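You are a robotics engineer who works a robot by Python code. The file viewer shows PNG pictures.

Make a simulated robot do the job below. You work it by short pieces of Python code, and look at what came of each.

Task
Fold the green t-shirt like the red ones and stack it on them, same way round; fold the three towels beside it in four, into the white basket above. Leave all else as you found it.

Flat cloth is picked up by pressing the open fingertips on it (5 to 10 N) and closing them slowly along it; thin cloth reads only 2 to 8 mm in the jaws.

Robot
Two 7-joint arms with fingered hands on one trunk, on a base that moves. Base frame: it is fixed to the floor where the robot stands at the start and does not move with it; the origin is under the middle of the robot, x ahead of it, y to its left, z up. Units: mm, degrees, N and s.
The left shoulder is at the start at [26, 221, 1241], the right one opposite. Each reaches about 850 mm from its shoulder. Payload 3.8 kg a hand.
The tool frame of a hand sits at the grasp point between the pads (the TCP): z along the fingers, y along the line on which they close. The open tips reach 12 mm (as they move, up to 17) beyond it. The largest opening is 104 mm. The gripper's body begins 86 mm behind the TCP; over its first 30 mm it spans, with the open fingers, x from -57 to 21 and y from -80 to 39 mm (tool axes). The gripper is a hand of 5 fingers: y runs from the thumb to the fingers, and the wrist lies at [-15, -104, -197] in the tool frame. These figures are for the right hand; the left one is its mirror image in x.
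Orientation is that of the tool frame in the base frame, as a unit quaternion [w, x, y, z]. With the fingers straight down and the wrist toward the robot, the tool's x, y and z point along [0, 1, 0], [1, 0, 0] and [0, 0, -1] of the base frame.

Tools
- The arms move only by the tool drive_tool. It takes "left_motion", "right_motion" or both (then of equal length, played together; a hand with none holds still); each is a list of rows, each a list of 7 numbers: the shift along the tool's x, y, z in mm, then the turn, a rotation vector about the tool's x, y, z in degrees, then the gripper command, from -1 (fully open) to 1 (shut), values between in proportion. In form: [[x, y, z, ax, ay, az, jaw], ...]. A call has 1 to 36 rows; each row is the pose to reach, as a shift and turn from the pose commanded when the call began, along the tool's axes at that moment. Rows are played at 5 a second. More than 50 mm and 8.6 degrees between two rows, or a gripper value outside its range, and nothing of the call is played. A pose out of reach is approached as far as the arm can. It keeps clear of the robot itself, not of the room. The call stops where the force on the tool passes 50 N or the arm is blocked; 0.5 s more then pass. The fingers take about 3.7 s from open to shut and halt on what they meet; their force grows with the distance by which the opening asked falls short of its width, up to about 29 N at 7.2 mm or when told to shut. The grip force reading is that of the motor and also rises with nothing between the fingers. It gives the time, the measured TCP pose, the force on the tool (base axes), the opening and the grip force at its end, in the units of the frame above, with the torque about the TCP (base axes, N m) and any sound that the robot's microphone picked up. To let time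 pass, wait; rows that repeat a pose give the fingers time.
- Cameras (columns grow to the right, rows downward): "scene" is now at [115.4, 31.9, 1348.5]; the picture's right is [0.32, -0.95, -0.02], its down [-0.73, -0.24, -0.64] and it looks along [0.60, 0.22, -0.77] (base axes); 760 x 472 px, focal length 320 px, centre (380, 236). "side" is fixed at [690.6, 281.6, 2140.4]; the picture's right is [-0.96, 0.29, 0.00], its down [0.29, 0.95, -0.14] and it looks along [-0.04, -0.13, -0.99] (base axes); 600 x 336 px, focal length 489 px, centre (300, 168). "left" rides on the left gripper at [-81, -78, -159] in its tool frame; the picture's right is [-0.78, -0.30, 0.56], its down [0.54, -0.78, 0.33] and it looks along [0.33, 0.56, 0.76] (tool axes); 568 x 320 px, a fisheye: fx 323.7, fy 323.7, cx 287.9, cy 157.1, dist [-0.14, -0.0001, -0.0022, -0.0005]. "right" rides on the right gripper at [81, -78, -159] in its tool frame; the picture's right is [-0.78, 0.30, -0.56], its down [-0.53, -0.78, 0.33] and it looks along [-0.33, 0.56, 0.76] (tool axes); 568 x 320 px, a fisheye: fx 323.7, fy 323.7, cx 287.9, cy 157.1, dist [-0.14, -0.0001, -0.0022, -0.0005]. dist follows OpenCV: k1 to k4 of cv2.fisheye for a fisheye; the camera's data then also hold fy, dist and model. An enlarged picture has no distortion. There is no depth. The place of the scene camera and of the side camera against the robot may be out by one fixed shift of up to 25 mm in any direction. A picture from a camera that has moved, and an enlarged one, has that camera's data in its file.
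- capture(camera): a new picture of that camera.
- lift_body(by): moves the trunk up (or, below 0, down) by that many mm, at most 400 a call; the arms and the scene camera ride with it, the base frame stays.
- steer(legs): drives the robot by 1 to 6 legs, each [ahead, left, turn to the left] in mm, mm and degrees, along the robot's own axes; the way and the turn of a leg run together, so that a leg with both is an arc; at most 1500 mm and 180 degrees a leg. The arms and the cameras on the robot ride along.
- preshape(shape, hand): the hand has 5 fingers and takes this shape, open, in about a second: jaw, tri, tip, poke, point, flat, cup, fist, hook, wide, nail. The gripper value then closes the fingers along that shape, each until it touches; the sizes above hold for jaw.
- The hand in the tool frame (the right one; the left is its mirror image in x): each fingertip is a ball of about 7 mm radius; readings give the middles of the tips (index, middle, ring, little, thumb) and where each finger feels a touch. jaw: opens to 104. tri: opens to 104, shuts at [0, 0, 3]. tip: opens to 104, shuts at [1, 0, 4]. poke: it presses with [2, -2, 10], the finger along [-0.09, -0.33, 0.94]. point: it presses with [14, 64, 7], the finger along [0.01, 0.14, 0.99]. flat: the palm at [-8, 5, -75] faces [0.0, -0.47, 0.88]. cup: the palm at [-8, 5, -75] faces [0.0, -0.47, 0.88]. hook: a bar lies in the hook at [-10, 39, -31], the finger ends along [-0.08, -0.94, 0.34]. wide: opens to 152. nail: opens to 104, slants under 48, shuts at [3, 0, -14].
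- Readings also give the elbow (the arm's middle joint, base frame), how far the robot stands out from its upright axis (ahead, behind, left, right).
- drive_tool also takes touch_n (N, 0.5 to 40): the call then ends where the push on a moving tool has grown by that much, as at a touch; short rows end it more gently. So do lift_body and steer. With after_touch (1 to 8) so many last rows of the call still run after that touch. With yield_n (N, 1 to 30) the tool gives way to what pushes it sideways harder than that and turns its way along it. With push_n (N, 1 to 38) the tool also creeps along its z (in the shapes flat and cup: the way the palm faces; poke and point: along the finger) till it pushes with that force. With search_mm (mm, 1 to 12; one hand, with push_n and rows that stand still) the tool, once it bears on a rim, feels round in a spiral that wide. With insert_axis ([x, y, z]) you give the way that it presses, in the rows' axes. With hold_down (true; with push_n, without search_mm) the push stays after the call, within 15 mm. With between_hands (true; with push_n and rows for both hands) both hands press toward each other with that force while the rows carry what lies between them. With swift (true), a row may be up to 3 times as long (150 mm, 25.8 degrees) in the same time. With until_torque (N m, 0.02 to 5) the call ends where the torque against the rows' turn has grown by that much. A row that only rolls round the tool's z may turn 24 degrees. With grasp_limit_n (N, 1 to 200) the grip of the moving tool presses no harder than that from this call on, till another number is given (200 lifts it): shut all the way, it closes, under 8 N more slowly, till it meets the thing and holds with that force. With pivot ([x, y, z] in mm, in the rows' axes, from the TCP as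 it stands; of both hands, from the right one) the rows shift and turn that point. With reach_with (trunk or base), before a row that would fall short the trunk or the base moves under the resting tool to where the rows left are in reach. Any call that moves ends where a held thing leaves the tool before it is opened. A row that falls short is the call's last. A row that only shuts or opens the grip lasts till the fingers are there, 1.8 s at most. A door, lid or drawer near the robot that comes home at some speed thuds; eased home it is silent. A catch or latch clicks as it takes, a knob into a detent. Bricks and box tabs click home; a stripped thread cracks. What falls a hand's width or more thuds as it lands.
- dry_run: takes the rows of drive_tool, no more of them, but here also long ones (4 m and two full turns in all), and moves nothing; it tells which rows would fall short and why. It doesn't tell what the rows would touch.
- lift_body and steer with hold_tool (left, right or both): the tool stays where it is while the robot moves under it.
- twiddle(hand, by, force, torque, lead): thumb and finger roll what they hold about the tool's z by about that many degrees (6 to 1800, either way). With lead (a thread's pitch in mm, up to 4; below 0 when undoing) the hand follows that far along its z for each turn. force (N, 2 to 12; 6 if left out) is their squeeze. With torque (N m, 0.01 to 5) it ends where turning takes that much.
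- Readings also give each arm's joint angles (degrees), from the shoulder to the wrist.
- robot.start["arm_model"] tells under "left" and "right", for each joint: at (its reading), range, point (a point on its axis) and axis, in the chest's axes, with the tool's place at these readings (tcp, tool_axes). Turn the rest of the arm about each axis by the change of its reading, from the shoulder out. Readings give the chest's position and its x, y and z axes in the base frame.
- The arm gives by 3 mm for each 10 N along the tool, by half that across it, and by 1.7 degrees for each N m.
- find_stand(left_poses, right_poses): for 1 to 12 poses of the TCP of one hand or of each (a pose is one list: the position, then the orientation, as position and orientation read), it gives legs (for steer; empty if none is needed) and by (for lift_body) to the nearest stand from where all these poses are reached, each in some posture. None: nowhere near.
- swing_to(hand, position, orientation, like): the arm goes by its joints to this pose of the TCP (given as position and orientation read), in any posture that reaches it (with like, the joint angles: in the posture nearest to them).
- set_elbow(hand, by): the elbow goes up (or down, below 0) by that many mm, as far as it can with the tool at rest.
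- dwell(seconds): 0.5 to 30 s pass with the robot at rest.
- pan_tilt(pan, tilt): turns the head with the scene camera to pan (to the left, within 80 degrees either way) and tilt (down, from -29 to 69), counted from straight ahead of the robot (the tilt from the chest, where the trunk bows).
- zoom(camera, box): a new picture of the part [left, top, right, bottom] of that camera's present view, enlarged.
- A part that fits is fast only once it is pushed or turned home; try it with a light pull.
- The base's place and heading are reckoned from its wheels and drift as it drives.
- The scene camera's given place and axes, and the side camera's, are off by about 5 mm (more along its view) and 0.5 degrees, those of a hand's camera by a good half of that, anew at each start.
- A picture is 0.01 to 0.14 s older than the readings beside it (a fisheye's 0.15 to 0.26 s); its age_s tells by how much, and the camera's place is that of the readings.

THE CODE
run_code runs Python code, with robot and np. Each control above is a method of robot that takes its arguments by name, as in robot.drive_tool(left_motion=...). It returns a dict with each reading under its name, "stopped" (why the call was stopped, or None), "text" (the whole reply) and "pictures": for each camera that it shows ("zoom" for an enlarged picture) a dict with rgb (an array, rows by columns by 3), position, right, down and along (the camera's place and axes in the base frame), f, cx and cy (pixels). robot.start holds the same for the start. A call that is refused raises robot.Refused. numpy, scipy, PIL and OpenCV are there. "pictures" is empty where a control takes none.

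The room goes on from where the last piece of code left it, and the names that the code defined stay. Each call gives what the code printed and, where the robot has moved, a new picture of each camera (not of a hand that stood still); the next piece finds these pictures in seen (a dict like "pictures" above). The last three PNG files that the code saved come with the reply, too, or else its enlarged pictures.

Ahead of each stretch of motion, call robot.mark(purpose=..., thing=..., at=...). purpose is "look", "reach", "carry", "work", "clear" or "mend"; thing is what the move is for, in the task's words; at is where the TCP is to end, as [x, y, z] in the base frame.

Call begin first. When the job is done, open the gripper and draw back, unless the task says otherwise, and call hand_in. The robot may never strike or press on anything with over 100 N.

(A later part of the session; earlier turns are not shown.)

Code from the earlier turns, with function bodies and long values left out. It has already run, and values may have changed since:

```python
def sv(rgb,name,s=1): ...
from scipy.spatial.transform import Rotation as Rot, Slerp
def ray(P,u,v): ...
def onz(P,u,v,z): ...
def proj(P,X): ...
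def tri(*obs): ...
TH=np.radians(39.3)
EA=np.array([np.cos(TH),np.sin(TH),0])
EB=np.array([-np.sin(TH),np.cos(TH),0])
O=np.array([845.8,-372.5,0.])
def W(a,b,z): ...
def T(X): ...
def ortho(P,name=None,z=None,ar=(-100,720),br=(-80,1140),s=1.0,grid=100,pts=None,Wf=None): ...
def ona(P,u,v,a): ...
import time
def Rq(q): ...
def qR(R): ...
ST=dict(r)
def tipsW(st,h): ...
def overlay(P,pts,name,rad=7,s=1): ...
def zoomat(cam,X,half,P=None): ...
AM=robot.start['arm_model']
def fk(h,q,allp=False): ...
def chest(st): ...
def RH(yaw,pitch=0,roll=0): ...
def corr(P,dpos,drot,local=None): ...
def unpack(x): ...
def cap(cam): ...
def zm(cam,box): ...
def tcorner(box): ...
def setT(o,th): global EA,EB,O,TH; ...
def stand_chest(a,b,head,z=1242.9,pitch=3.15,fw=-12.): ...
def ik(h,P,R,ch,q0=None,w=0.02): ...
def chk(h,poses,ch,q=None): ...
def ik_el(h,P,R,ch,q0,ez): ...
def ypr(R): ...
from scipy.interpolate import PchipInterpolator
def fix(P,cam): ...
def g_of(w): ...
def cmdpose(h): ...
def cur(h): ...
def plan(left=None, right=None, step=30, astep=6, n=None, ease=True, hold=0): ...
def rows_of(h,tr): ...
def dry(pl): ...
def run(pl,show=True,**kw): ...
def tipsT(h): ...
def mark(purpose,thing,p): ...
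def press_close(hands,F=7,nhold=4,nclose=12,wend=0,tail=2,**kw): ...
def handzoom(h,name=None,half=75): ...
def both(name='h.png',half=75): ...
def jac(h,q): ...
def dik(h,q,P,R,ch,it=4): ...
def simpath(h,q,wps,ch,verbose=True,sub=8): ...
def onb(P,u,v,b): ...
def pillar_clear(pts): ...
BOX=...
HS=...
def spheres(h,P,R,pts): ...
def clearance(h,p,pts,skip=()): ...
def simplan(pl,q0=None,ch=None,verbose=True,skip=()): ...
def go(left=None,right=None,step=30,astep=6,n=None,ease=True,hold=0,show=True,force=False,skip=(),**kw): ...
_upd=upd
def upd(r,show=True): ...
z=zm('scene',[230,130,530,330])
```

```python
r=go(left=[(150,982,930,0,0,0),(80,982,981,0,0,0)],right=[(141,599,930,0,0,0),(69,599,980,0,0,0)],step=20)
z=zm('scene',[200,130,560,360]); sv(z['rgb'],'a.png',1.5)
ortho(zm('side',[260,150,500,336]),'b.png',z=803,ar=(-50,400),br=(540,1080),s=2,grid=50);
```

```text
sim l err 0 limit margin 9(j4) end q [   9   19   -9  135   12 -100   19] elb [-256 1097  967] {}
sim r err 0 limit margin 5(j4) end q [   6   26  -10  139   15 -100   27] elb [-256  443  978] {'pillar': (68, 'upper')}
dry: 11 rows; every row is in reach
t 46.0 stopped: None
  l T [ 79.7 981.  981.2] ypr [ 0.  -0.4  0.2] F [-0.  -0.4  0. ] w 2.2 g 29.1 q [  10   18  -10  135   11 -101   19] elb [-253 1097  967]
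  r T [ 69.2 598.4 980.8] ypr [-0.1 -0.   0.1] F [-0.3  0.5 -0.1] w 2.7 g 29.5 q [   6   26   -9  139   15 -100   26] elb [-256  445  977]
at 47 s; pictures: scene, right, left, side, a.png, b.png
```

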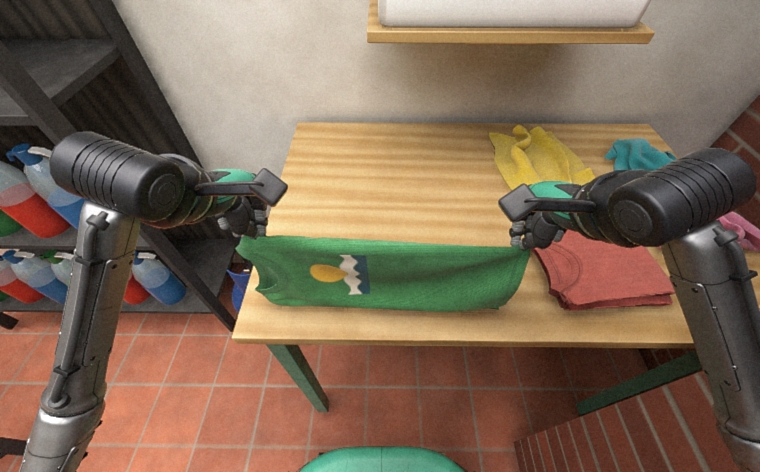

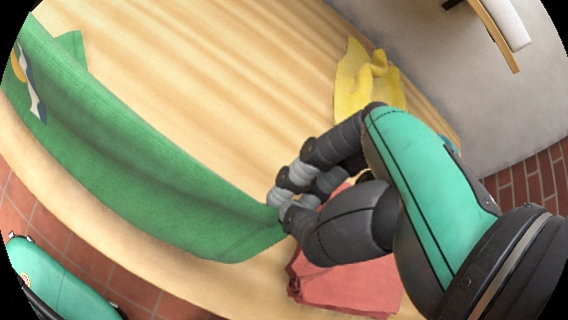

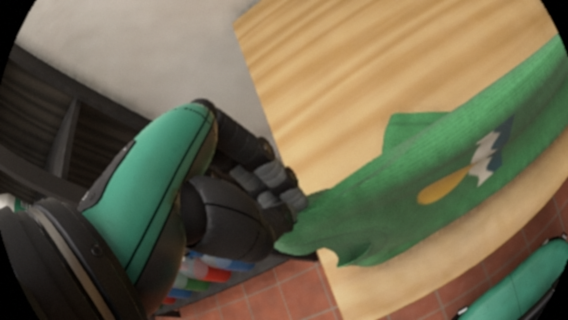

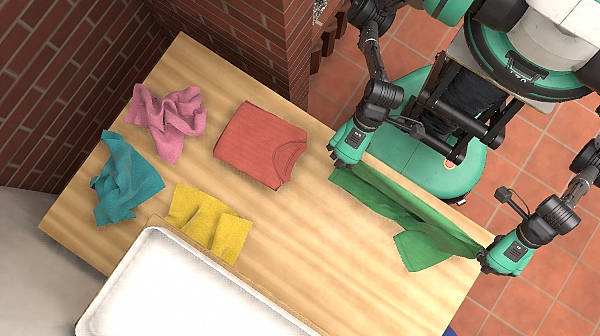

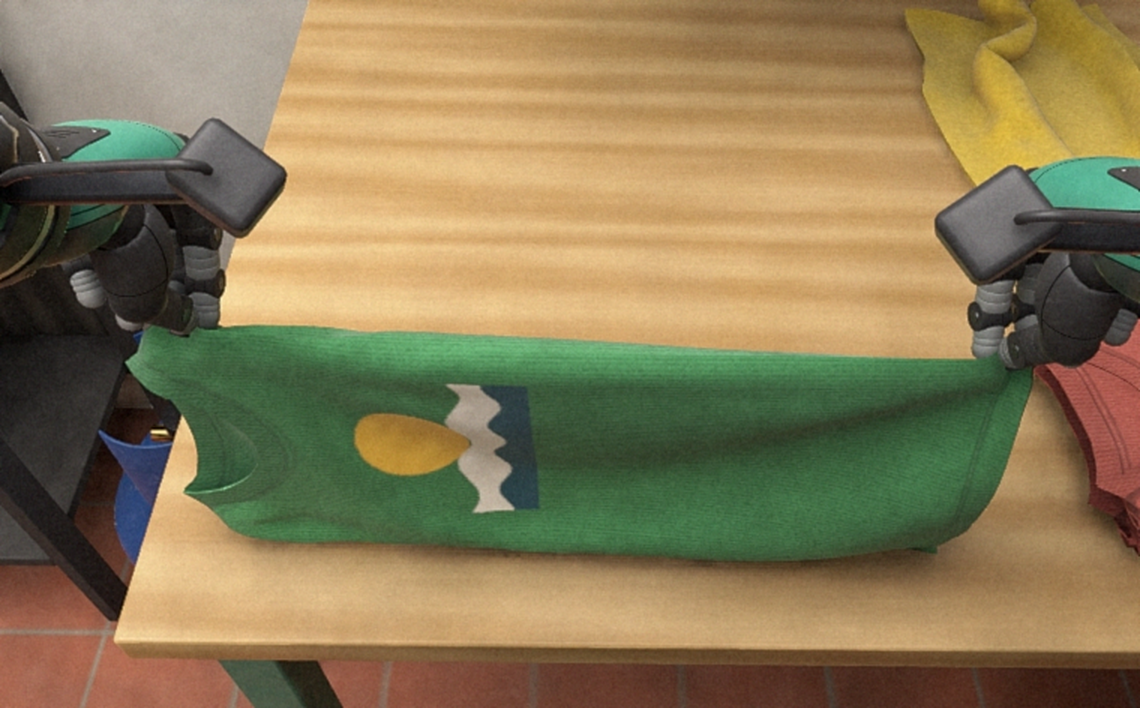

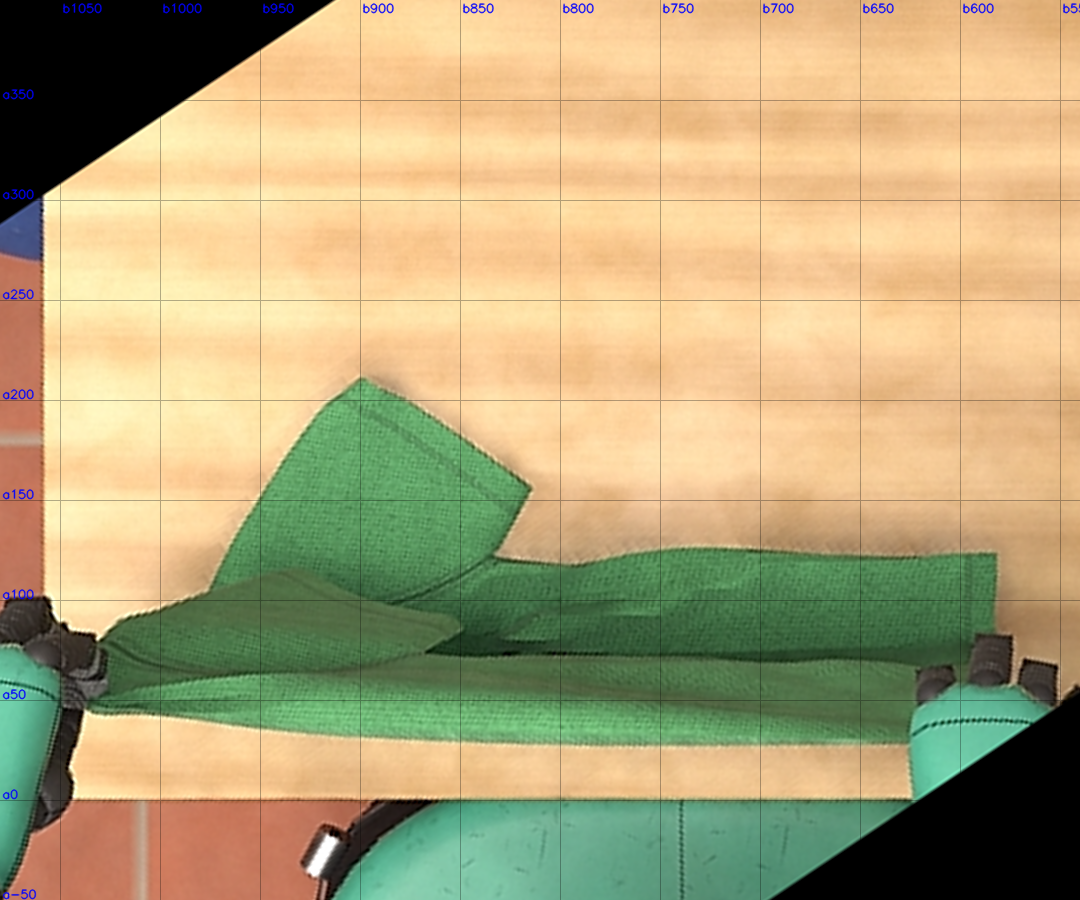

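```python
mark('work','green t-shirt',(208,982,824))
L=[(36,982,978,0,-12,0),(38,982,955,0,-12,0),(95,982,912,0,-14,0),(155,982,864,0,-17,0),(204,982,826,0,-20,0)]
Rr=[(52,599,978,0,-7,0),(52,599,955,0,-8,0),(102,599,912,0,-13,0),(158,599,865,0,-17,0),(205,599,828,0,-20,0)]
pl=plan(L,Rr,step=19); simplan(pl); dry(pl); print(pl['left'][:,[0,2,4]])
```

```text
sim l err 0 limit margin 2(j6) end q [ 34  15 -22  77  19 -85  16] elb [-144 1077 1010] {'table': (34, 'hand0')}
sim r err 0 limit margin 5(j4) end q [ 32  15 -19  80  18 -86  16] elb [-141  501 1004] {'pillar': (68, 'upper'), 'table': (36, 'hand0')}
dry: 17 rows; every row is in reach
[[ 65.4 981.1  -4.1]
 [ 43.9 980.   -9.8]
 [ 36.  977.9 -12. ]
 [ 37.4 959.7 -12. ]
 [ 42.7 945.6 -12.1]
 [ 56.1 934.7 -12.6]
 [ 73.6 925.  -13.2]
 [ 90.8 915.  -13.8]
 [105.  904.1 -14.4]
 [118.9 893.  -15.1]
 [132.7 881.9 -15.8]
 [146.5 870.7 -16.5]
 [160.5 859.7 -17.3]
 [174.5 848.8 -18.1]
 [188.5 837.9 -19. ]
 [199.1 829.8 -19.7]
 [204.  826.  -20. ]]
at 47 s; pictures: scene, side
```

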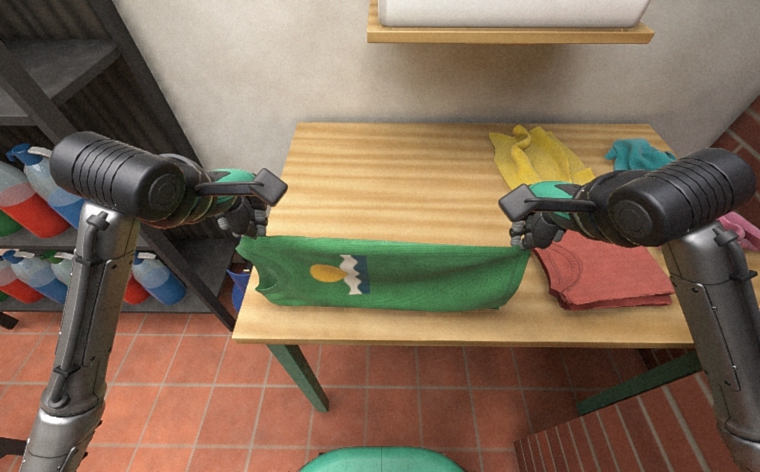

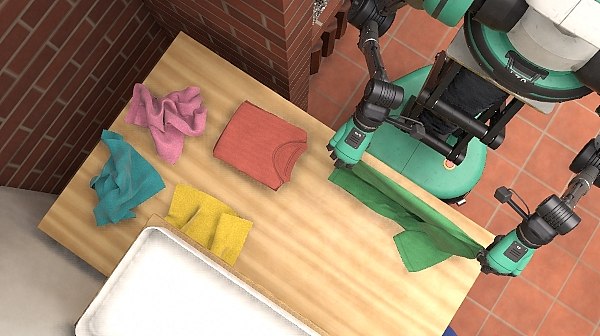

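```python
L=[(38,982,978,0,-10,0),(39,982,955,0,-10,0),(92,982,914,0,-14,0)]
Rr=[(52,599,978,0,-7,0),(52,599,955,0,-8,0),(99,599,914,0,-13,0)]
r=go(L,Rr,step=19)
z=zm('scene',[200,130,560,360]); sv(z['rgb'],'a.png',1.5)
ortho(zm('side',[260,150,500,336]),'b.png',z=803,ar=(-50,400),br=(540,1080),s=2,grid=50);
```

```text
sim l err 0 limit margin 2(j6) end q [  14   16  -12  119   14 -102   17] elb [-234 1087  969] {}
sim r err 0 limit margin 5(j4) end q [  13   23  -13  120   18 -100   24] elb [-223  461  978] {'pillar': (69, 'upper')}
dry: 9 rows; every row is in reach
t 49.4 stopped: None
  l T [ 92.7 982.7 914.1] ypr [ -0.1 -13.9   0. ] F [-0.1 -0.9 -0.3] w 2.2 g 29.3 q [  14   17  -12  119   14 -102   17] elb [-234 1087  969]
  r T [ 98.9 599.5 913.5] ypr [  0.  -13.4   0. ] F [-0.5  0.8 -0.2] w 1.1 g 28.8 q [  14   23  -13  120   18 -101   24] elb [-223  461  978]
at 50 s; pictures: scene, right, left, side, a.png, b.png
```

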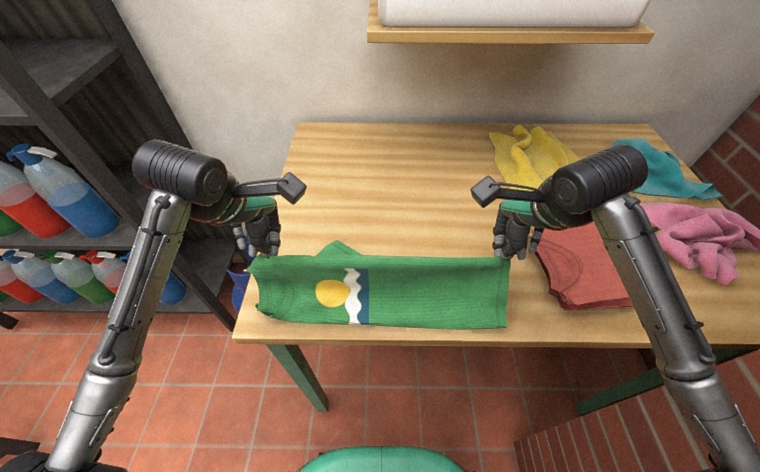

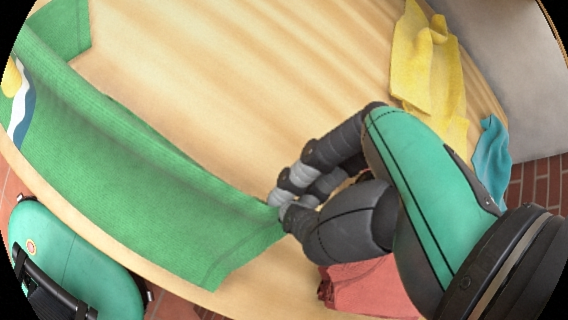

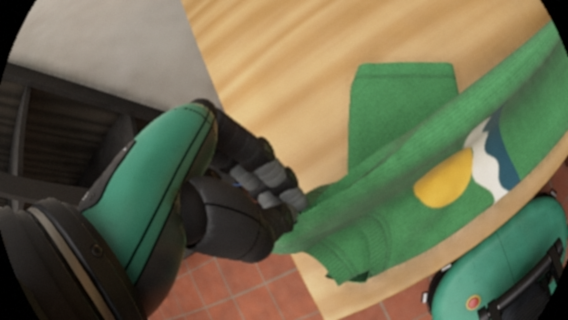

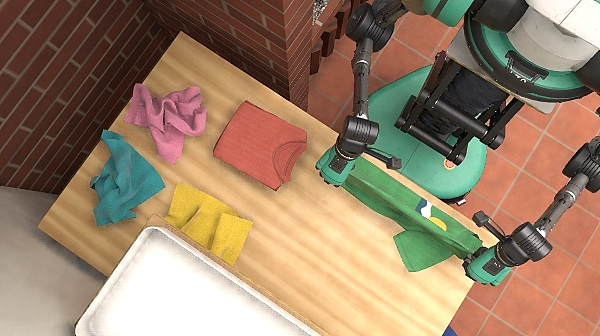

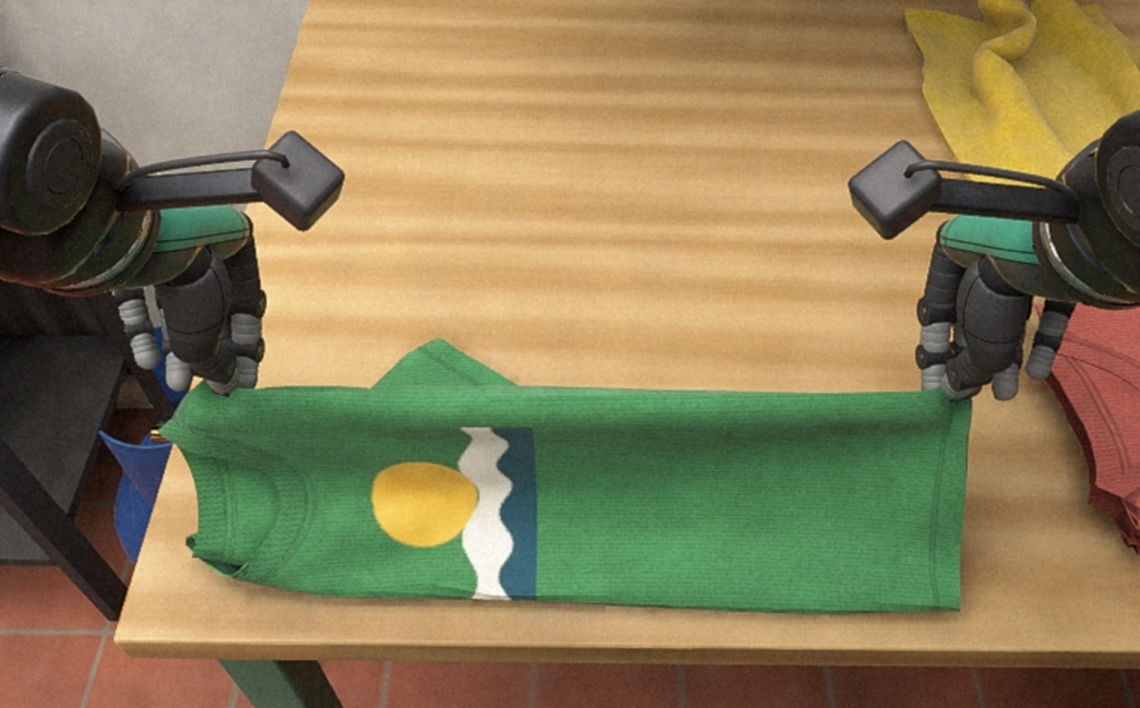

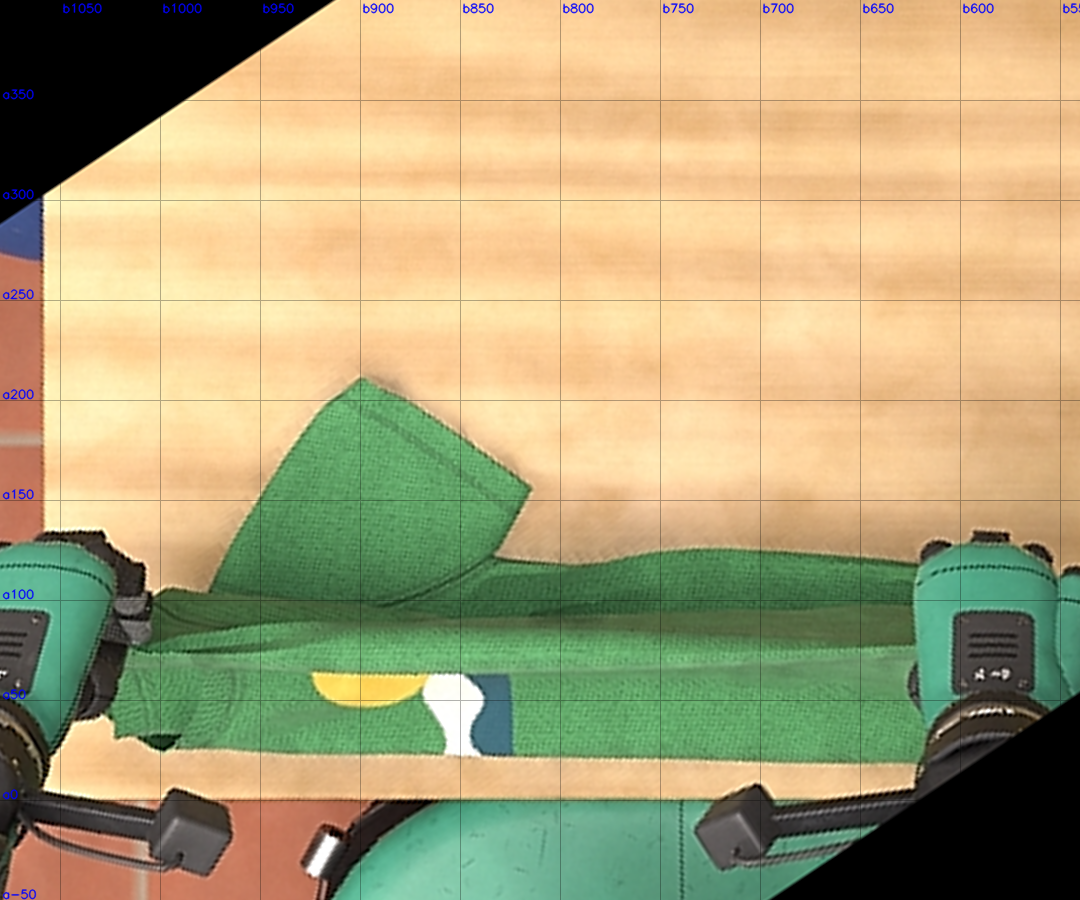

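```python
r=go([(155,982,866,0,-17,0),(204,982,826,0,-20,0)],[(158,599,867,0,-17,0),(205,599,828,0,-20,0)],step=17)
z=zm('scene',[230,170,530,350]); sv(z['rgb'],'a.png',1.5)
ortho(zm('side',[260,150,500,336]),'b.png',z=808,ar=(-20,330),br=(540,1080),s=2,grid=50);
```

```text
sim l err 0 limit margin 13(j6) end q [ 32  10 -16  77  14 -86  12] elb [-148 1056 1002] {'table': (34, 'hand0')}
sim r err 0 limit margin 15(j6) end q [ 32  15 -19  80  18 -86  16] elb [-141  501 1004] {'table': (36, 'hand0')}
dry: 10 rows; every row is in reach
t 52.4 stopped: None
  l T [204.3 981.6 826.3] ypr [ -0.2 -20.    0. ] F [-0.3 -1.2  0.3] w 2.2 g 28.8 q [ 33  13 -19  77  16 -85  14] elb [-146 1066 1007]
  r T [204.8 599.2 828.6] ypr [  0.3 -19.8  -0.1] F [-0.2  1.   0.1] w 1.1 g 28.8 q [ 31  15 -19  80  18 -86  16] elb [-142  502 1004]
at 53 s; pictures: scene, right, left, side, a.png, b.png
```

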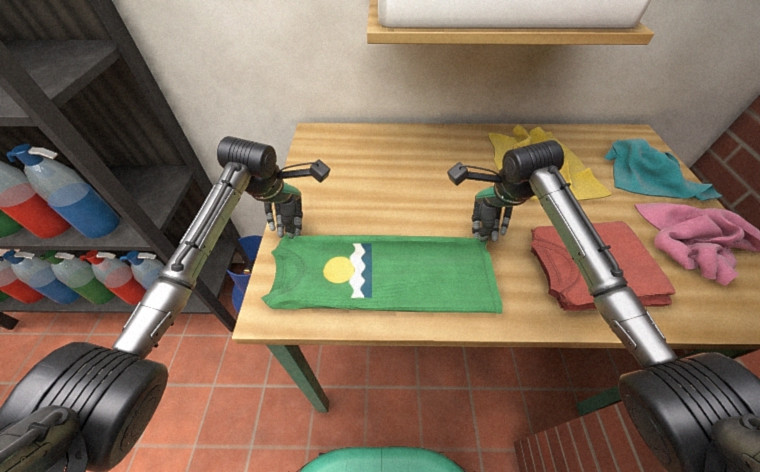

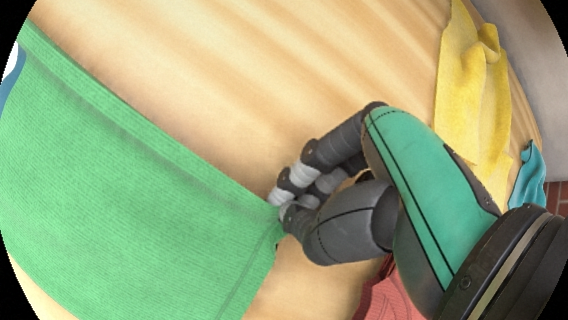

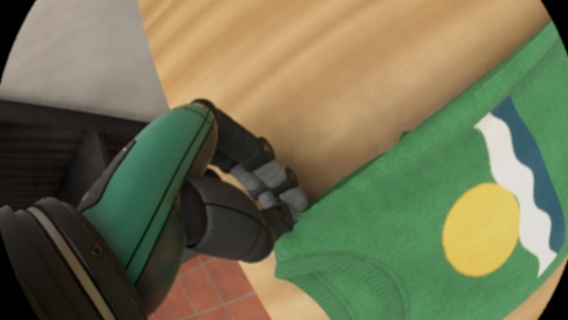

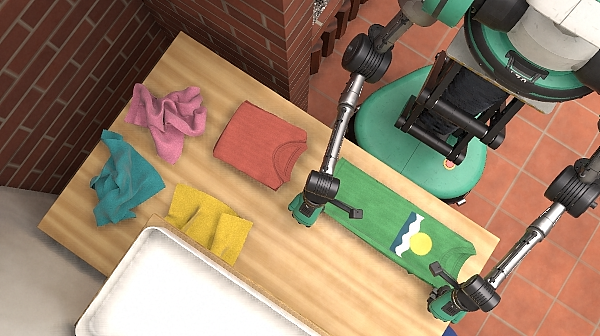

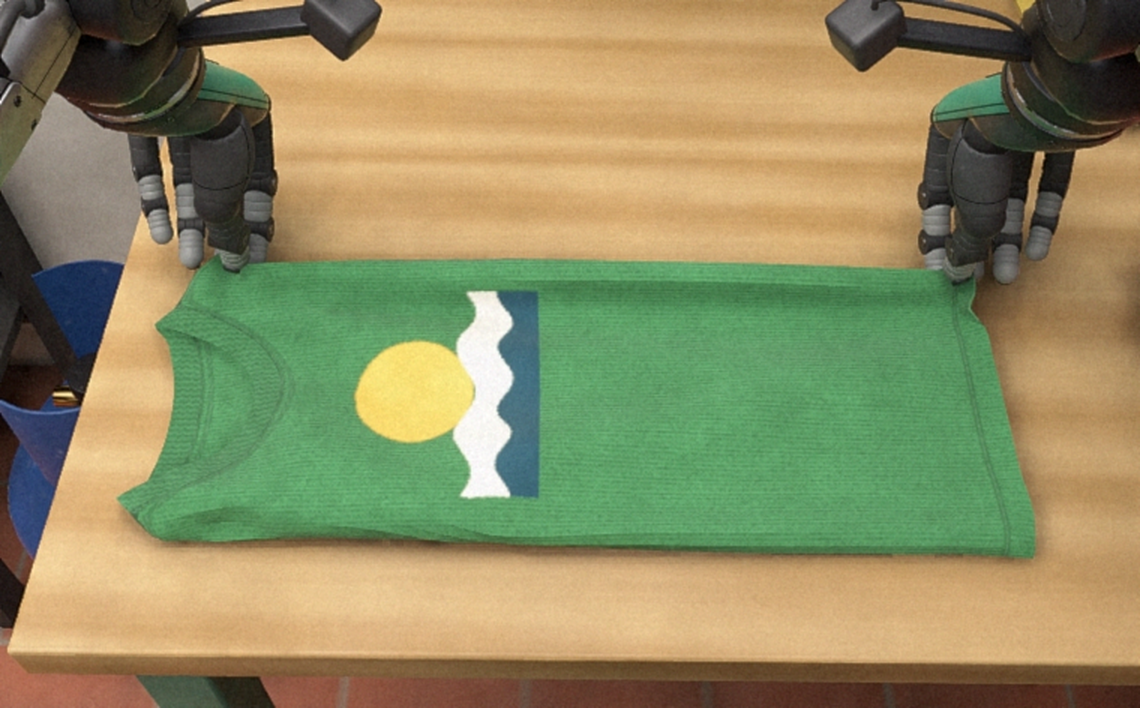

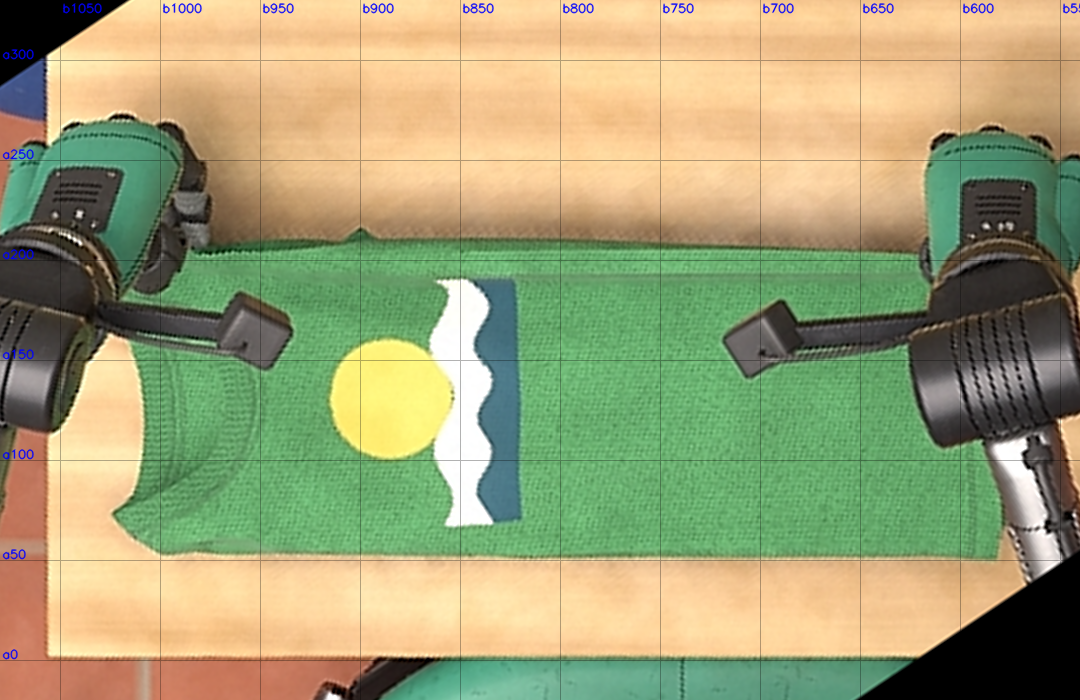

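```python
r=go([(226,982,820,0,-22,0)],[(227,599,822,0,-22,0)],n=4,show=False)
ortho(zm('side',[260,150,500,336]),'c.png',z=808,ar=(-20,330),br=(540,1080),s=2,grid=50);
mark('clear','green t-shirt',(250,982,880))
r=go([(229,981,823,0,-22,0,14),(233,981,828,0,-22,0,30)],[(230,600,825,0,-22,0,14),(234,600,830,0,-22,0,30)],n=5,ease=False,show=False)
r=go([(246,982,856,0,-16,0,36),(250,982,895,0,-5,0,40)],[(247,599,858,0,-16,0,36),(250,599,895,0,-5,0,40)],step=22)
z=zm('scene',[230,170,530,350]); sv(z['rgb'],'a.png',1.5)
ortho(cap('scene'),'b.png',z=808,ar=(-20,330),br=(540,1080),s=2,grid=50);
```

```text
sim l err 0 limit margin 29(j6) end q [ 39  10 -20  66  17 -83  12] elb [-121 1055 1025] {'table': (26, 'hand0')}
sim r err 0 limit margin 29(j6) end q [ 37  13 -19  69  18 -84  14] elb [-117  513 1021] {'table': (28, 'hand0')}
dry: 4 rows; every row is in reach
sim l err 0 limit margin 32(j6) end q [ 42  12 -23  64  20 -83  14] elb [-112 1062 1034] {'table': (27, 'hand0')}
sim r err 0 limit margin 30(j6) end q [ 39  13 -19  68  18 -85  14] elb [-110  516 1026] {'table': (29, 'hand0')}
dry: 5 rows; every row is in reach
sim l err 0 limit margin 32(j6) end q [ 35  17 -21  85  16 -79  18] elb [-142 1086 1015] {'table': (44, 'hand0')}
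sim r err 0 limit margin 30(j6) end q [ 32  17 -18  88  15 -81  18] elb [-140  493 1008] {'table': (46, 'hand0')}
dry: 5 rows; every row is in reach
t 57.0 stopped: None
  l T [249.5 982.2 895.4] ypr [ 0.1 -4.7 -0.1] F [ 0.1  0.2 -0.1] w 36.2 g 0.0 q [ 34  17 -21  86  16 -79  18] elb [-144 1086 1014]
  r T [250.5 599.1 895.8] ypr [-0.  -4.9 -0.1] F [-0.3 -0.1  0. ] w 39.7 g 0.1 q [ 32  17 -18  88  14 -81  18] elb [-139  494 1008]
at 57 s; pictures: scene, right, left, side, c.png, a.png, b.png
```

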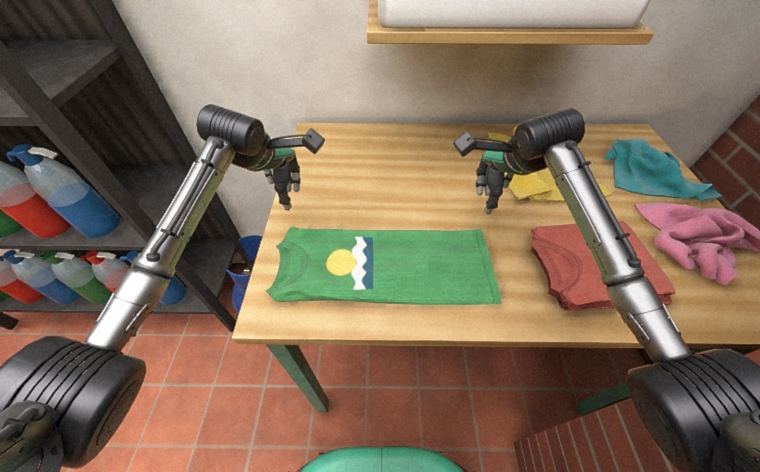

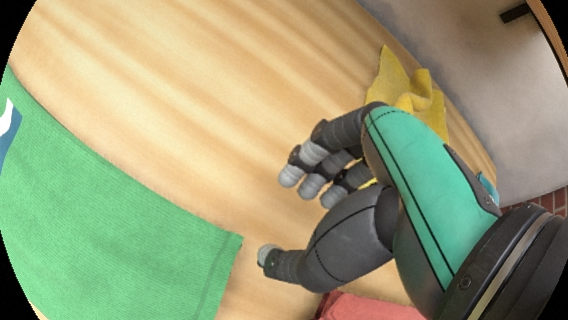

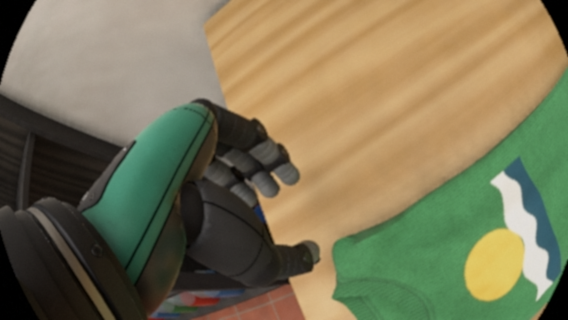

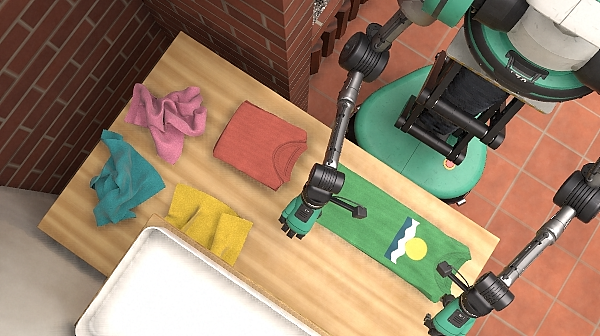

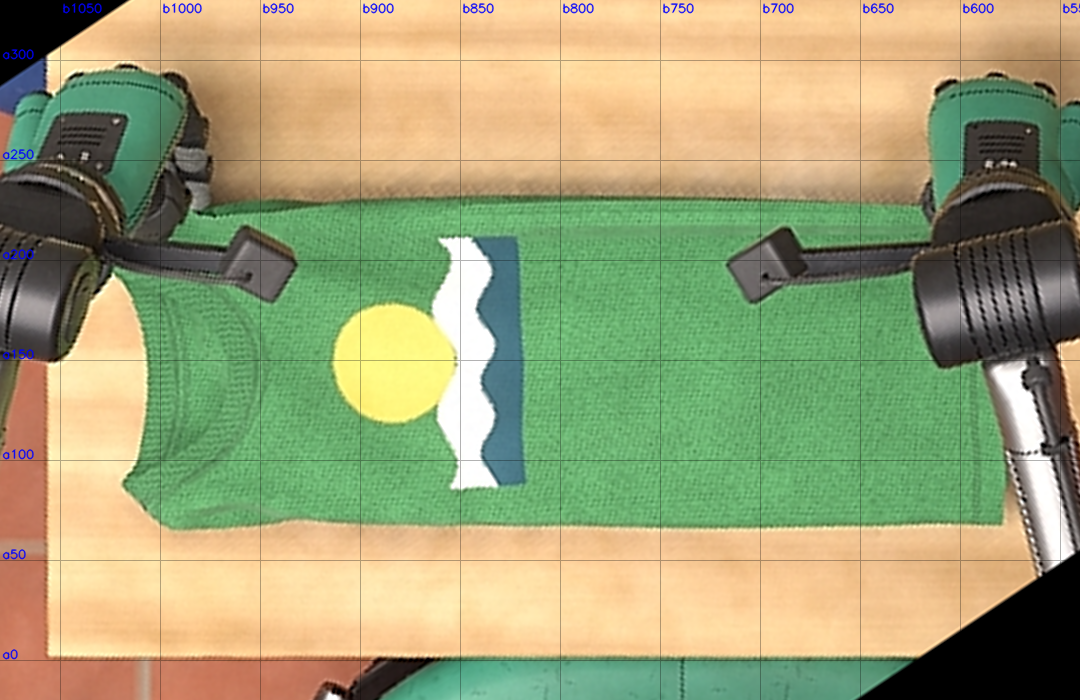

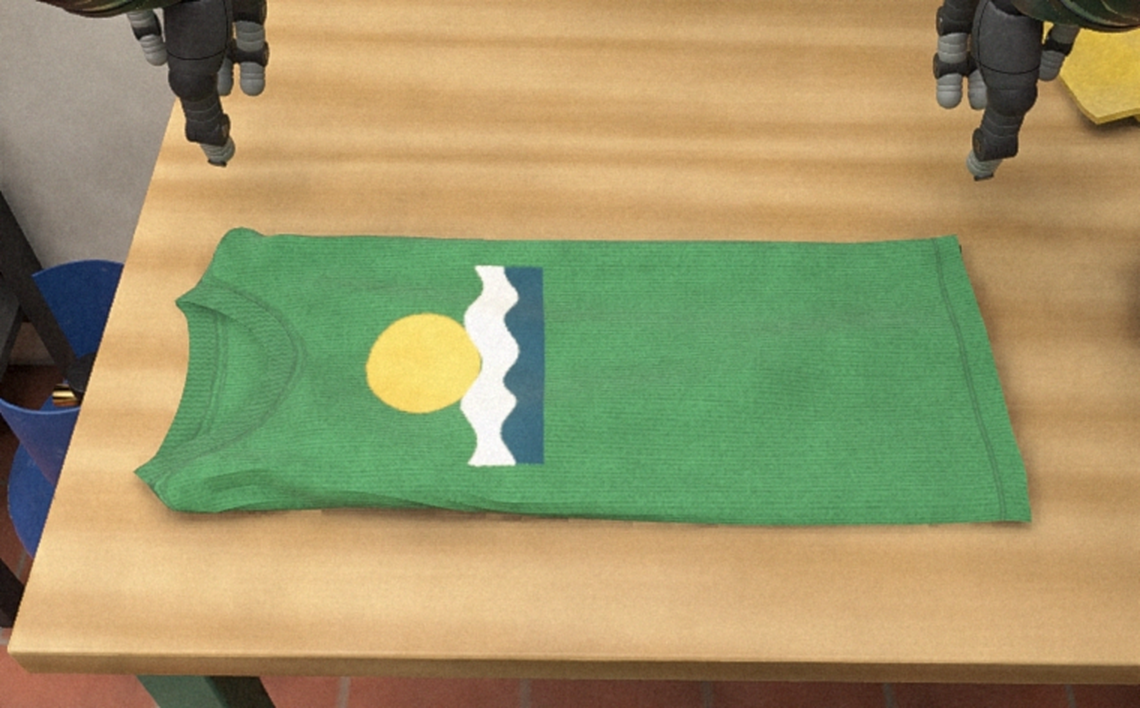

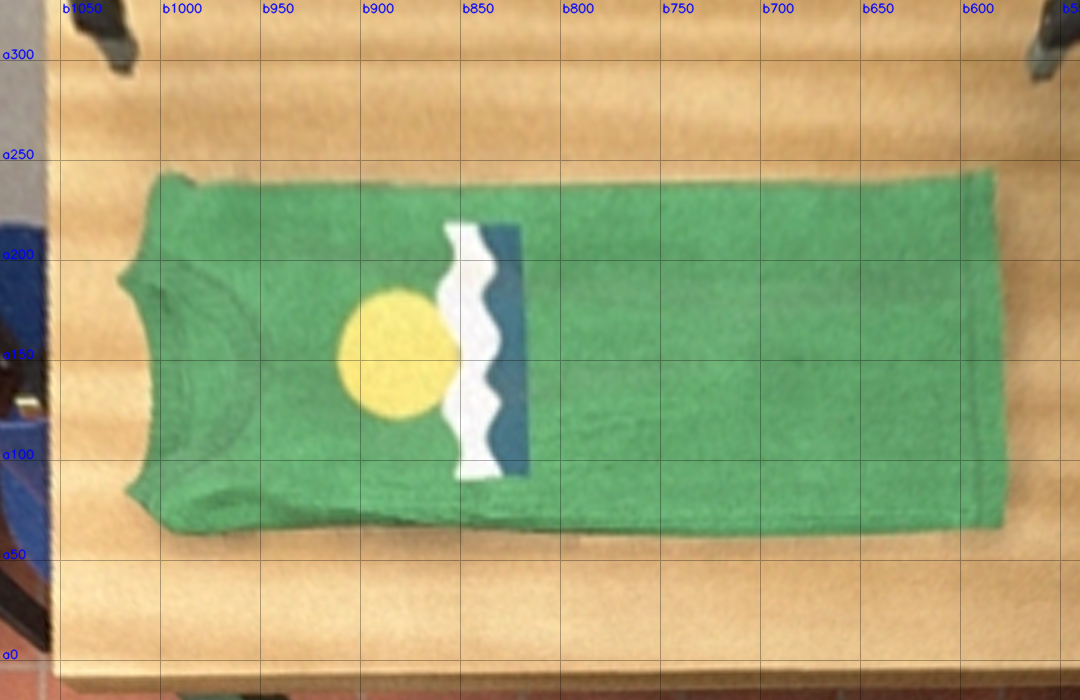

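```python
np.set_printoptions(precision=2,suppress=True,linewidth=170)
for h in ('left','right'):
    P,Rt,J,pts=jac(h,np.zeros(7)); print(h); print(J[3:].T/200); print(pts); print(P); print(Rt)
np.set_printoptions(precision=1,suppress=True,linewidth=170)
```

```text
left
[[ 0. -1.  0.]
 [ 1.  0.  0.]
 [-0. -0.  1.]
 [ 0. -1. -0.]
 [-0. -0.  1.]
 [ 0. -1. -0.]
 [-0. -0.  1.]]
[[  39.8   152.1     0.2 ]
 [  39.83  221.1     0.3 ]
 [  39.83  221.09  -87.32]
 [  69.4   221.07 -291.71]
 [  39.75  221.12 -396.65]
 [  39.9   221.14 -619.66]
 [  39.97  221.08 -674.68]]
[   4.72  206.17 -840.12]
[[-0.   0.8 -0.6]
 [ 1.   0.   0. ]
 [ 0.  -0.6 -0.8]]
right
[[ 0. -1.  0.]
 [-1.  0. -0.]
 [ 0.  0. -1.]
 [ 0. -1.  0.]
 [ 0. -0. -1.]
 [-0. -1.  0.]
 [ 0. -0. -1.]]
[[  39.8  -152.1     0.2 ]
 [  39.8  -221.1     0.2 ]
 [  39.84 -221.15  -87.35]
 [  69.49 -221.14 -291.77]
 [  39.96 -221.1  -396.68]
 [  40.01 -221.1  -619.72]
 [  40.01 -221.12 -674.73]]
[   4.79 -206.12 -840.09]
[[-0.   0.8 -0.6]
 [ 1.   0.  -0. ]
 [ 0.  -0.6 -0.8]]
at 57 s; pictures: none, as the robot has not moved
```

```python
import warnings; warnings.filterwarnings('ignore')
E0=np.array([29.6,0,-292.]);W0=np.array([0,0,-620.])
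Q4=np.linspace(12,144,400); V4=E0+Rot.from_euler('y',-Q4[:,None],degrees=True).apply(W0-E0); D4=np.linalg.norm(V4,axis=1)
RT0=np.array([[0,.8,-.6],[1,0,0],[0,-.6,-.8]]); RG=np.array(AM['left']['range'])
PHI=np.radians(np.arange(-10,111,5.))
def ikall(h,P,R,ch):
    s=1 if h=='left' else -1; cp,cR=ch; Pl=cR.T@(P-cp); Rl=cR.T@R
    sh=np.array([39.8,221.1*s,0.2]); w=Pl+Rl@np.array([15.*s,-104.5,-197.3]); v=w-sh; d=np.linalg.norm(v)
    if d>D4[0] or d<D4[-1]: return None
    q4=np.interp(-d,-D4,Q4); v3=E0+Rot.from_euler('y',-q4,degrees=True).apply(W0-E0); u3=v3/np.linalg.norm(v3); u=v/d
    y3=np.array([0,1.,0]); F3=np.array([u3,y3,np.cross(u3,y3)]).T
    y=np.cross([0,0,1.],u); y/=np.linalg.norm(y); F=np.array([u,y,np.cross(u,y)]).T
    R3=Rot.from_rotvec(np.outer(PHI*s,u))*Rot.from_matrix(F@F3.T)
    a=R3.as_euler('YXZ',degrees=True)
    Rw=(R3*Rot.from_euler('y',-q4,degrees=True)).inv()*Rot.from_matrix(Rl@RT0.T)
    b=Rw.as_euler('ZYZ',degrees=True)
    q=np.c_[-a[:,0],s*a[:,1],s*a[:,2],np.full(len(a),q4),s*b[:,0],-b[:,1],s*b[:,2]]
    el=cp+(sh+R3.apply(E0))@cR.T
    mg=np.minimum(q-RG[:,0],RG[:,1]-q).min(1)
    return q,el,cp+cR@w,cp+cR@sh,mg
def boxd(c,k):
    lo,hi=BOX[k]; return np.linalg.norm(np.maximum(np.maximum(np.array(lo)-c,c-np.array(hi)),0),axis=-1)
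def Tv(X): X=X-O; return np.stack([X@EA,X@EB,X[...,2]],-1)
def score(h,p,ch,ret=False):
    o=ikall(h,W(*p[:3]),RH(*p[3:6]),ch)
    if o is None: return (-99,None) if ret else -99
    q,el,w,sh,mg=o
    t=np.linspace(0,1,5)[None,:,None]
    up=sh+(el[:,None]-sh)*t; fo=el[:,None]+(w-el[:,None])*t
    ru=np.array([70,50,50,50,68.]); rf=np.array([68,45,32,32,58.])
    cl=np.min([np.minimum((boxd(Tv(up),k)-ru).min(1),(boxd(Tv(fo),k)-rf).min(1)) for k in ('pillar','shelf','basket','table')],axis=0)
    loc=lambda X:(X-ch[0])@ch[1]
    tor=lambda X:np.hypot(loc(X)[...,0]/1.0,loc(X)[...,1]*0.85)-150
    cs=np.minimum((tor(up[:,2:])-ru[2:]).min(1)+25,(tor(fo)-rf).min(1))
    sc_=np.minimum(np.minimum(mg,cl/3),np.minimum(cs/2,(q[:,3]-12)*0.7))
    i=int(sc_.argmax())
    return (sc_[i],dict(q=np.round(q[i]).astype(int),el=np.round(T(el[i])).astype(int),cl=int(cl[i]),self=int(cs[i]),phi=int(round(np.degrees(PHI[i]))))) if ret else sc_[i]
o=ikall('left',np.array(ST['left_position']),Rq(ST['left_orientation']),chest(ST)); print(o[0][4:9],ST['left_joint angles'])
o=ikall('right',np.array(ST['right_position']),Rq(ST['right_orientation']),chest(ST)); print(o[0][4:9],ST['right_joint angles'])
def base_ok(a,b,hd):
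    c,s=np.cos(np.radians(hd)),np.sin(np.radians(hd)); m=1e9
    pts=[(250,0),(245,150),(245,-150),(200,285),(200,-285),(100,290),(100,-290),(-380,0),(-300,130),(-300,-130),(-100,230),(-100,-230),(250,75),(250,-75),(230,220),(230,-220)]
    for f,l in pts:
        pa,pb=a+f*c-l*s,b+f*s+l*c
        m=min(m,pb-330 if pa<-40 else np.hypot(pa+40,max(pb-330,0)))
        m=min(m,np.hypot(max(10-pa,pa-75,0),max(985-pb,pb-1050,0)))
    return m
def search(poses,As,Bs,Hs,Zs,top=8):
    out=[]
    for a in As:
      for b in Bs:
        for hd in Hs:
          if base_ok(a,b,hd)<30: continue
          for z in Zs:
            ch=stand_chest(a,b,hd,z); m=99
            for h,p in poses:
                m=min(m,score(h,p,ch))
                if m<0: break
            out.append((round(m,1),a,b,hd,z))
    out.sort(reverse=True); return out[:top]
al,be=12,35
pinch=[('left',(215,796,815,-90-al,0,0)),('right',(89,796,815,-90+be,0,0)),('left',(215,796,1040,-90-al,10,0)),('right',(89,796,1040,-90+be,10,0))]
place=[('left',(198,505,1060,-84-al,10,0)),('right',(73,491,1060,-84+be,10,0)),('left',(222,302,855,-84-al,0,0)),('right',(97,288,855,-84+be-10,0,0))]
t0=time.time()
print('pinch',search(pinch,range(-360,-199,40),range(780,1300,60),range(-75,1,15),(1243,1170)))
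print('place',search(place,range(-360,-199,40),range(600,1100,50),range(-75,1,15),(1243,1170)))
print('both',search(pinch+place,range(-360,-199,40),range(700,1100,40),range(-75,1,15),(1243,1170)),time.time()-t0)
```

```text
[[ 31.5   5.8  -9.2  85.9   5.9 -81.1   7.7]
 [ 32.2   9.4 -12.8  85.9   9.2 -80.7  11. ]
 [ 33.1  12.8 -16.4  85.9  12.5 -80.1  14.2]
 [ 34.3  16.2 -20.2  85.9  15.7 -79.3  17.3]
 [ 35.7  19.5 -24.1  85.9  18.9 -78.3  20.5]] [34.5, 16.8, -20.8, 86.0, 16.3, -79.1, 18.0]
[[ 29.9   6.8  -7.7  88.3   5.3 -82.3   8.7]
 [ 30.5  10.4 -11.2  88.3   8.6 -81.9  12. ]
 [ 31.4  14.  -14.8  88.3  11.9 -81.4  15.3]
 [ 32.4  17.5 -18.5  88.3  15.2 -80.6  18.5]
 [ 33.8  20.9 -22.3  88.3  18.4 -79.6  21.7]] [32.2, 16.7, -17.6, 88.3, 14.3, -80.7, 17.8]
pinch [(np.float64(41.9), -200, 1260, -60, 1170), (np.float64(34.9), -200, 1260, -60, 1243), (np.float64(34.9), -240, 1260, -60, 1170), (np.float64(32.2), -240, 1200, -45, 1170), (np.float64(31.2), -320, 1140, -45, 1170), (np.float64(28.8), -240, 1260, -60, 1243), (np.float64(26.3), -280, 1200, -45, 1170), (np.float64(25.9), -240, 1200, -45, 1243)]
place [(np.float64(12.9), -200, 850, -60, 1170), (np.float64(12.9), -200, 800, -60, 1243), (np.float64(12.9), -200, 800, -60, 1170), (np.float64(12.9), -240, 850, -60, 1170), (np.float64(12.9), -240, 800, -60, 1243), (np.float64(12.9), -240, 800, -60, 1170), (np.float64(12.9), -240, 750, -60, 1170), (np.float64(12.9), -280, 800, -60, 1243)]
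both [(np.float64(-0.0), -200, 780, -45, 1243), (np.float64(-0.2), -280, 820, -45, 1170), (np.float64(-0.2), -360, 900, -45, 1170), (np.float64(-0.3), -320, 860, -15, 1170), (np.float64(-0.3), -320, 860, -45, 1243), (np.float64(-0.5), -280, 740, -15, 1243), (np.float64(-0.7), -200, 780, -45, 1170), (np.float64(-0.7), -280, 980, 0, 1170)] 1.324753761291504
at 57 s; pictures: none, as the robot has not moved
```

```python
P=cap('scene'); print('black foot',T(onz(P,39,447,0)),T(onz(P,10,325,0)),'rack foot',T(onz(P,232,327,0)),'leg',T(onz(P,322,410,0)))
for al,be in ((12,35),(5,45)):
    pinch=[('left',(215,796,815,-90-al,0,0)),('right',(89,796,815,-90+be,0,0)),('left',(215,796,1040,-90-al,10,0)),('right',(89,796,1040,-90+be,10,0))]
    for b in range(860,1160,40):
        print(al,be,b,[tuple(float(x) for x in s) for s in search(pinch,range(-380,-239,20),[b],range(-60,1,10),(1243,1170),top=3)])
```

```text
black foot [-108.1 2002.2    0. ] [ 334.5 2440.7    0. ] rack foot [ 344.1 1457.4    0. ] leg [  27.7 1019.2    0. ]
12 35 860 [(10.8, -380.0, 860.0, -20.0, 1243.0), (9.1, -360.0, 860.0, -20.0, 1243.0), (8.0, -340.0, 860.0, -30.0, 1243.0)]
12 35 900 [(13.2, -360.0, 900.0, -30.0, 1243.0), (12.3, -340.0, 900.0, -30.0, 1243.0), (12.2, -380.0, 900.0, -20.0, 1243.0)]
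12 35 940 [(17.2, -380.0, 940.0, -30.0, 1243.0), (15.9, -360.0, 940.0, -30.0, 1243.0), (14.3, -340.0, 940.0, -30.0, 1243.0)]
12 35 980 [(18.3, -360.0, 980.0, -30.0, 1243.0), (17.6, -380.0, 980.0, -30.0, 1243.0), (16.7, -240.0, 980.0, -50.0, 1243.0)]
12 35 1020 [(22.9, -340.0, 1020.0, -40.0, 1243.0), (21.0, -360.0, 1020.0, -40.0, 1170.0), (19.5, -340.0, 1020.0, -30.0, 1243.0)]
12 35 1060 [(26.5, -340.0, 1060.0, -40.0, 1243.0), (25.1, -320.0, 1060.0, -40.0, 1243.0), (24.3, -360.0, 1060.0, -40.0, 1170.0)]
12 35 1100 [(26.5, -340.0, 1100.0, -40.0, 1170.0), (26.2, -320.0, 1100.0, -40.0, 1243.0), (25.2, -320.0, 1100.0, -40.0, 1170.0)]
12 35 1140 [(31.8, -300.0, 1140.0, -50.0, 1170.0), (28.9, -300.0, 1140.0, -50.0, 1243.0), (28.8, -260.0, 1140.0, -40.0, 1243.0)]
5 45 860 [(16.1, -380.0, 860.0, -20.0, 1243.0), (14.3, -360.0, 860.0, -20.0, 1243.0), (13.0, -340.0, 860.0, -30.0, 1243.0)]
5 45 900 [(18.0, -340.0, 900.0, -30.0, 1243.0), (17.8, -380.0, 900.0, -20.0, 1243.0), (17.7, -360.0, 900.0, -30.0, 1243.0)]
5 45 940 [(22.0, -360.0, 940.0, -30.0, 1243.0), (21.3, -380.0, 940.0, -30.0, 1243.0), (20.3, -340.0, 940.0, -30.0, 1243.0)]
5 45 980 [(24.7, -360.0, 980.0, -30.0, 1243.0), (23.4, -380.0, 980.0, -30.0, 1243.0), (23.1, -340.0, 980.0, -30.0, 1243.0)]
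5 45 1020 [(26.8, -340.0, 1020.0, -40.0, 1170.0), (26.6, -340.0, 1020.0, -40.0, 1243.0), (26.3, -340.0, 1020.0, -30.0, 1243.0)]
5 45 1060 [(32.5, -320.0, 1060.0, -40.0, 1243.0), (30.8, -340.0, 1060.0, -40.0, 1243.0), (30.5, -340.0, 1060.0, -40.0, 1170.0)]
5 45 1100 [(33.6, -340.0, 1100.0, -40.0, 1170.0), (33.3, -320.0, 1100.0, -40.0, 1170.0), (30.2, -320.0, 1100.0, -40.0, 1243.0)]
5 45 1140 [(35.1, -300.0, 1140.0, -50.0, 1170.0), (34.1, -300.0, 1140.0, -40.0, 1170.0), (32.2, -300.0, 1140.0, -50.0, 1243.0)]
at 57 s; pictures: none, as the robot has not moved
```

```python
HS[4]=((85,-85,-168),23); HS.append(((50,-80,-162),14))
def stand_now():
    x,y,hd=ST['robot x, y, heading']; p=T([x,y,0]); return (p[0],p[1],hd-np.degrees(TH))
def xf(p,s1,s2):
    d=np.radians(s2[2]-s1[2]); c,s=np.cos(d),np.sin(d); v=np.array(p[:2])-s1[:2]; q=np.array(p,float).copy()
    q[0]=s2[0]+c*v[0]-s*v[1]; q[1]=s2[1]+s*v[0]+c*v[1]; q[3]=p[3]+s2[2]-s1[2]; return q
def interp_wp(wps,step=30,astep=6):
    P=np.array(wps,float); return P
def emu(seq,final_dry=True):
    # seq: list of (stand, left_wps, right_wps); simulates the arms, and dry-runs the same motion from the present stand
    sn=np.array(stand_now()); q={h:np.array(ST[h+'_joint angles'],float) for h in ('left','right')}
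    last={h:cur(h) for h in q}; ls=sn; rel={h:[] for h in q}
    for stand,L,R in seq:
        stand=np.array(stand,float); pl={}
        for h,wp in (('left',L),('right',R)):
            pts=[xf(last[h],ls,stand)]+[np.array(w,float) for w in wp]
            pl[h]=PchipInterpolator(np.arange(len(pts)),np.array(pts))(np.linspace(0,len(pts)-1,8*len(wp)+1))
            last[h]=pts[-1]; rel[h]+=[xf(w,stand,sn) for w in pts[1:]]
        ls=stand; ok,q=simplan(pl,q0=q,ch=stand_chest(*stand,z=ST['chest position'][2]))
    if final_dry: dry({h:np.array(v) for h,v in rel.items()})
S1=(-345,975,-35); S2=(-270,790,-52)
print(base_ok(*S1),base_ok(*S2))
seq=[(S1,[(215,796,880,-105,0,-7,36),(215,796,815,-105,0,-7,36),(215,796,1060,-105,8,-7,0)],[(92,796,880,-60,0,7,36),(92,796,815,-60,0,7,36),(92,796,1060,-60,8,7,0)]),
     (S2,[(199,512,1075,-99,8,-7,0),(221,302,858,-99,-5,-7,0)],[(77,498,1075,-56,8,7,0),(99,288,858,-62,-5,7,0)])]
emu(seq)
```

```text
40.40821381630175 95.25924751623131
sim l err 0 limit margin 17(j6) end q [ 54  24 -15  74  74 -98 -45] elb [  56 1102 1095] {'table': (34, 'hand0')}
sim r err 0 limit margin 2(j6) end q [  38  -20  -48   96  -31 -113   62] elb [-240  780 1035] {'table': (34, 'hand0')}
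sim arms gap 24 ('hand4', 'hand4', 7)
sim l err 27 limit margin 17(j6) end q [ 58   6 -28  39  49 -60 -37] elb [  89  713 1094] {'basket': (60, 'hand5')}
sim r err 0 limit margin 2(j6) end q [ 43  -6 -26  62  -2 -70  39] elb [-269  496 1035] {'pillar': (11, 'hand5')}
sim arms gap 1 ('hand4', 'hand4', 16)
dry: 5 rows; left hand would fall short: row 5 (row 5: the arm is stretched; short by 37.0 mm and 2.0 degrees; the last pose is in reach with the trunk moved by -200.0 mm; with reach_with the robot looks for a place from which the rows are in reach)
at 57 s; pictures: scene, side
```

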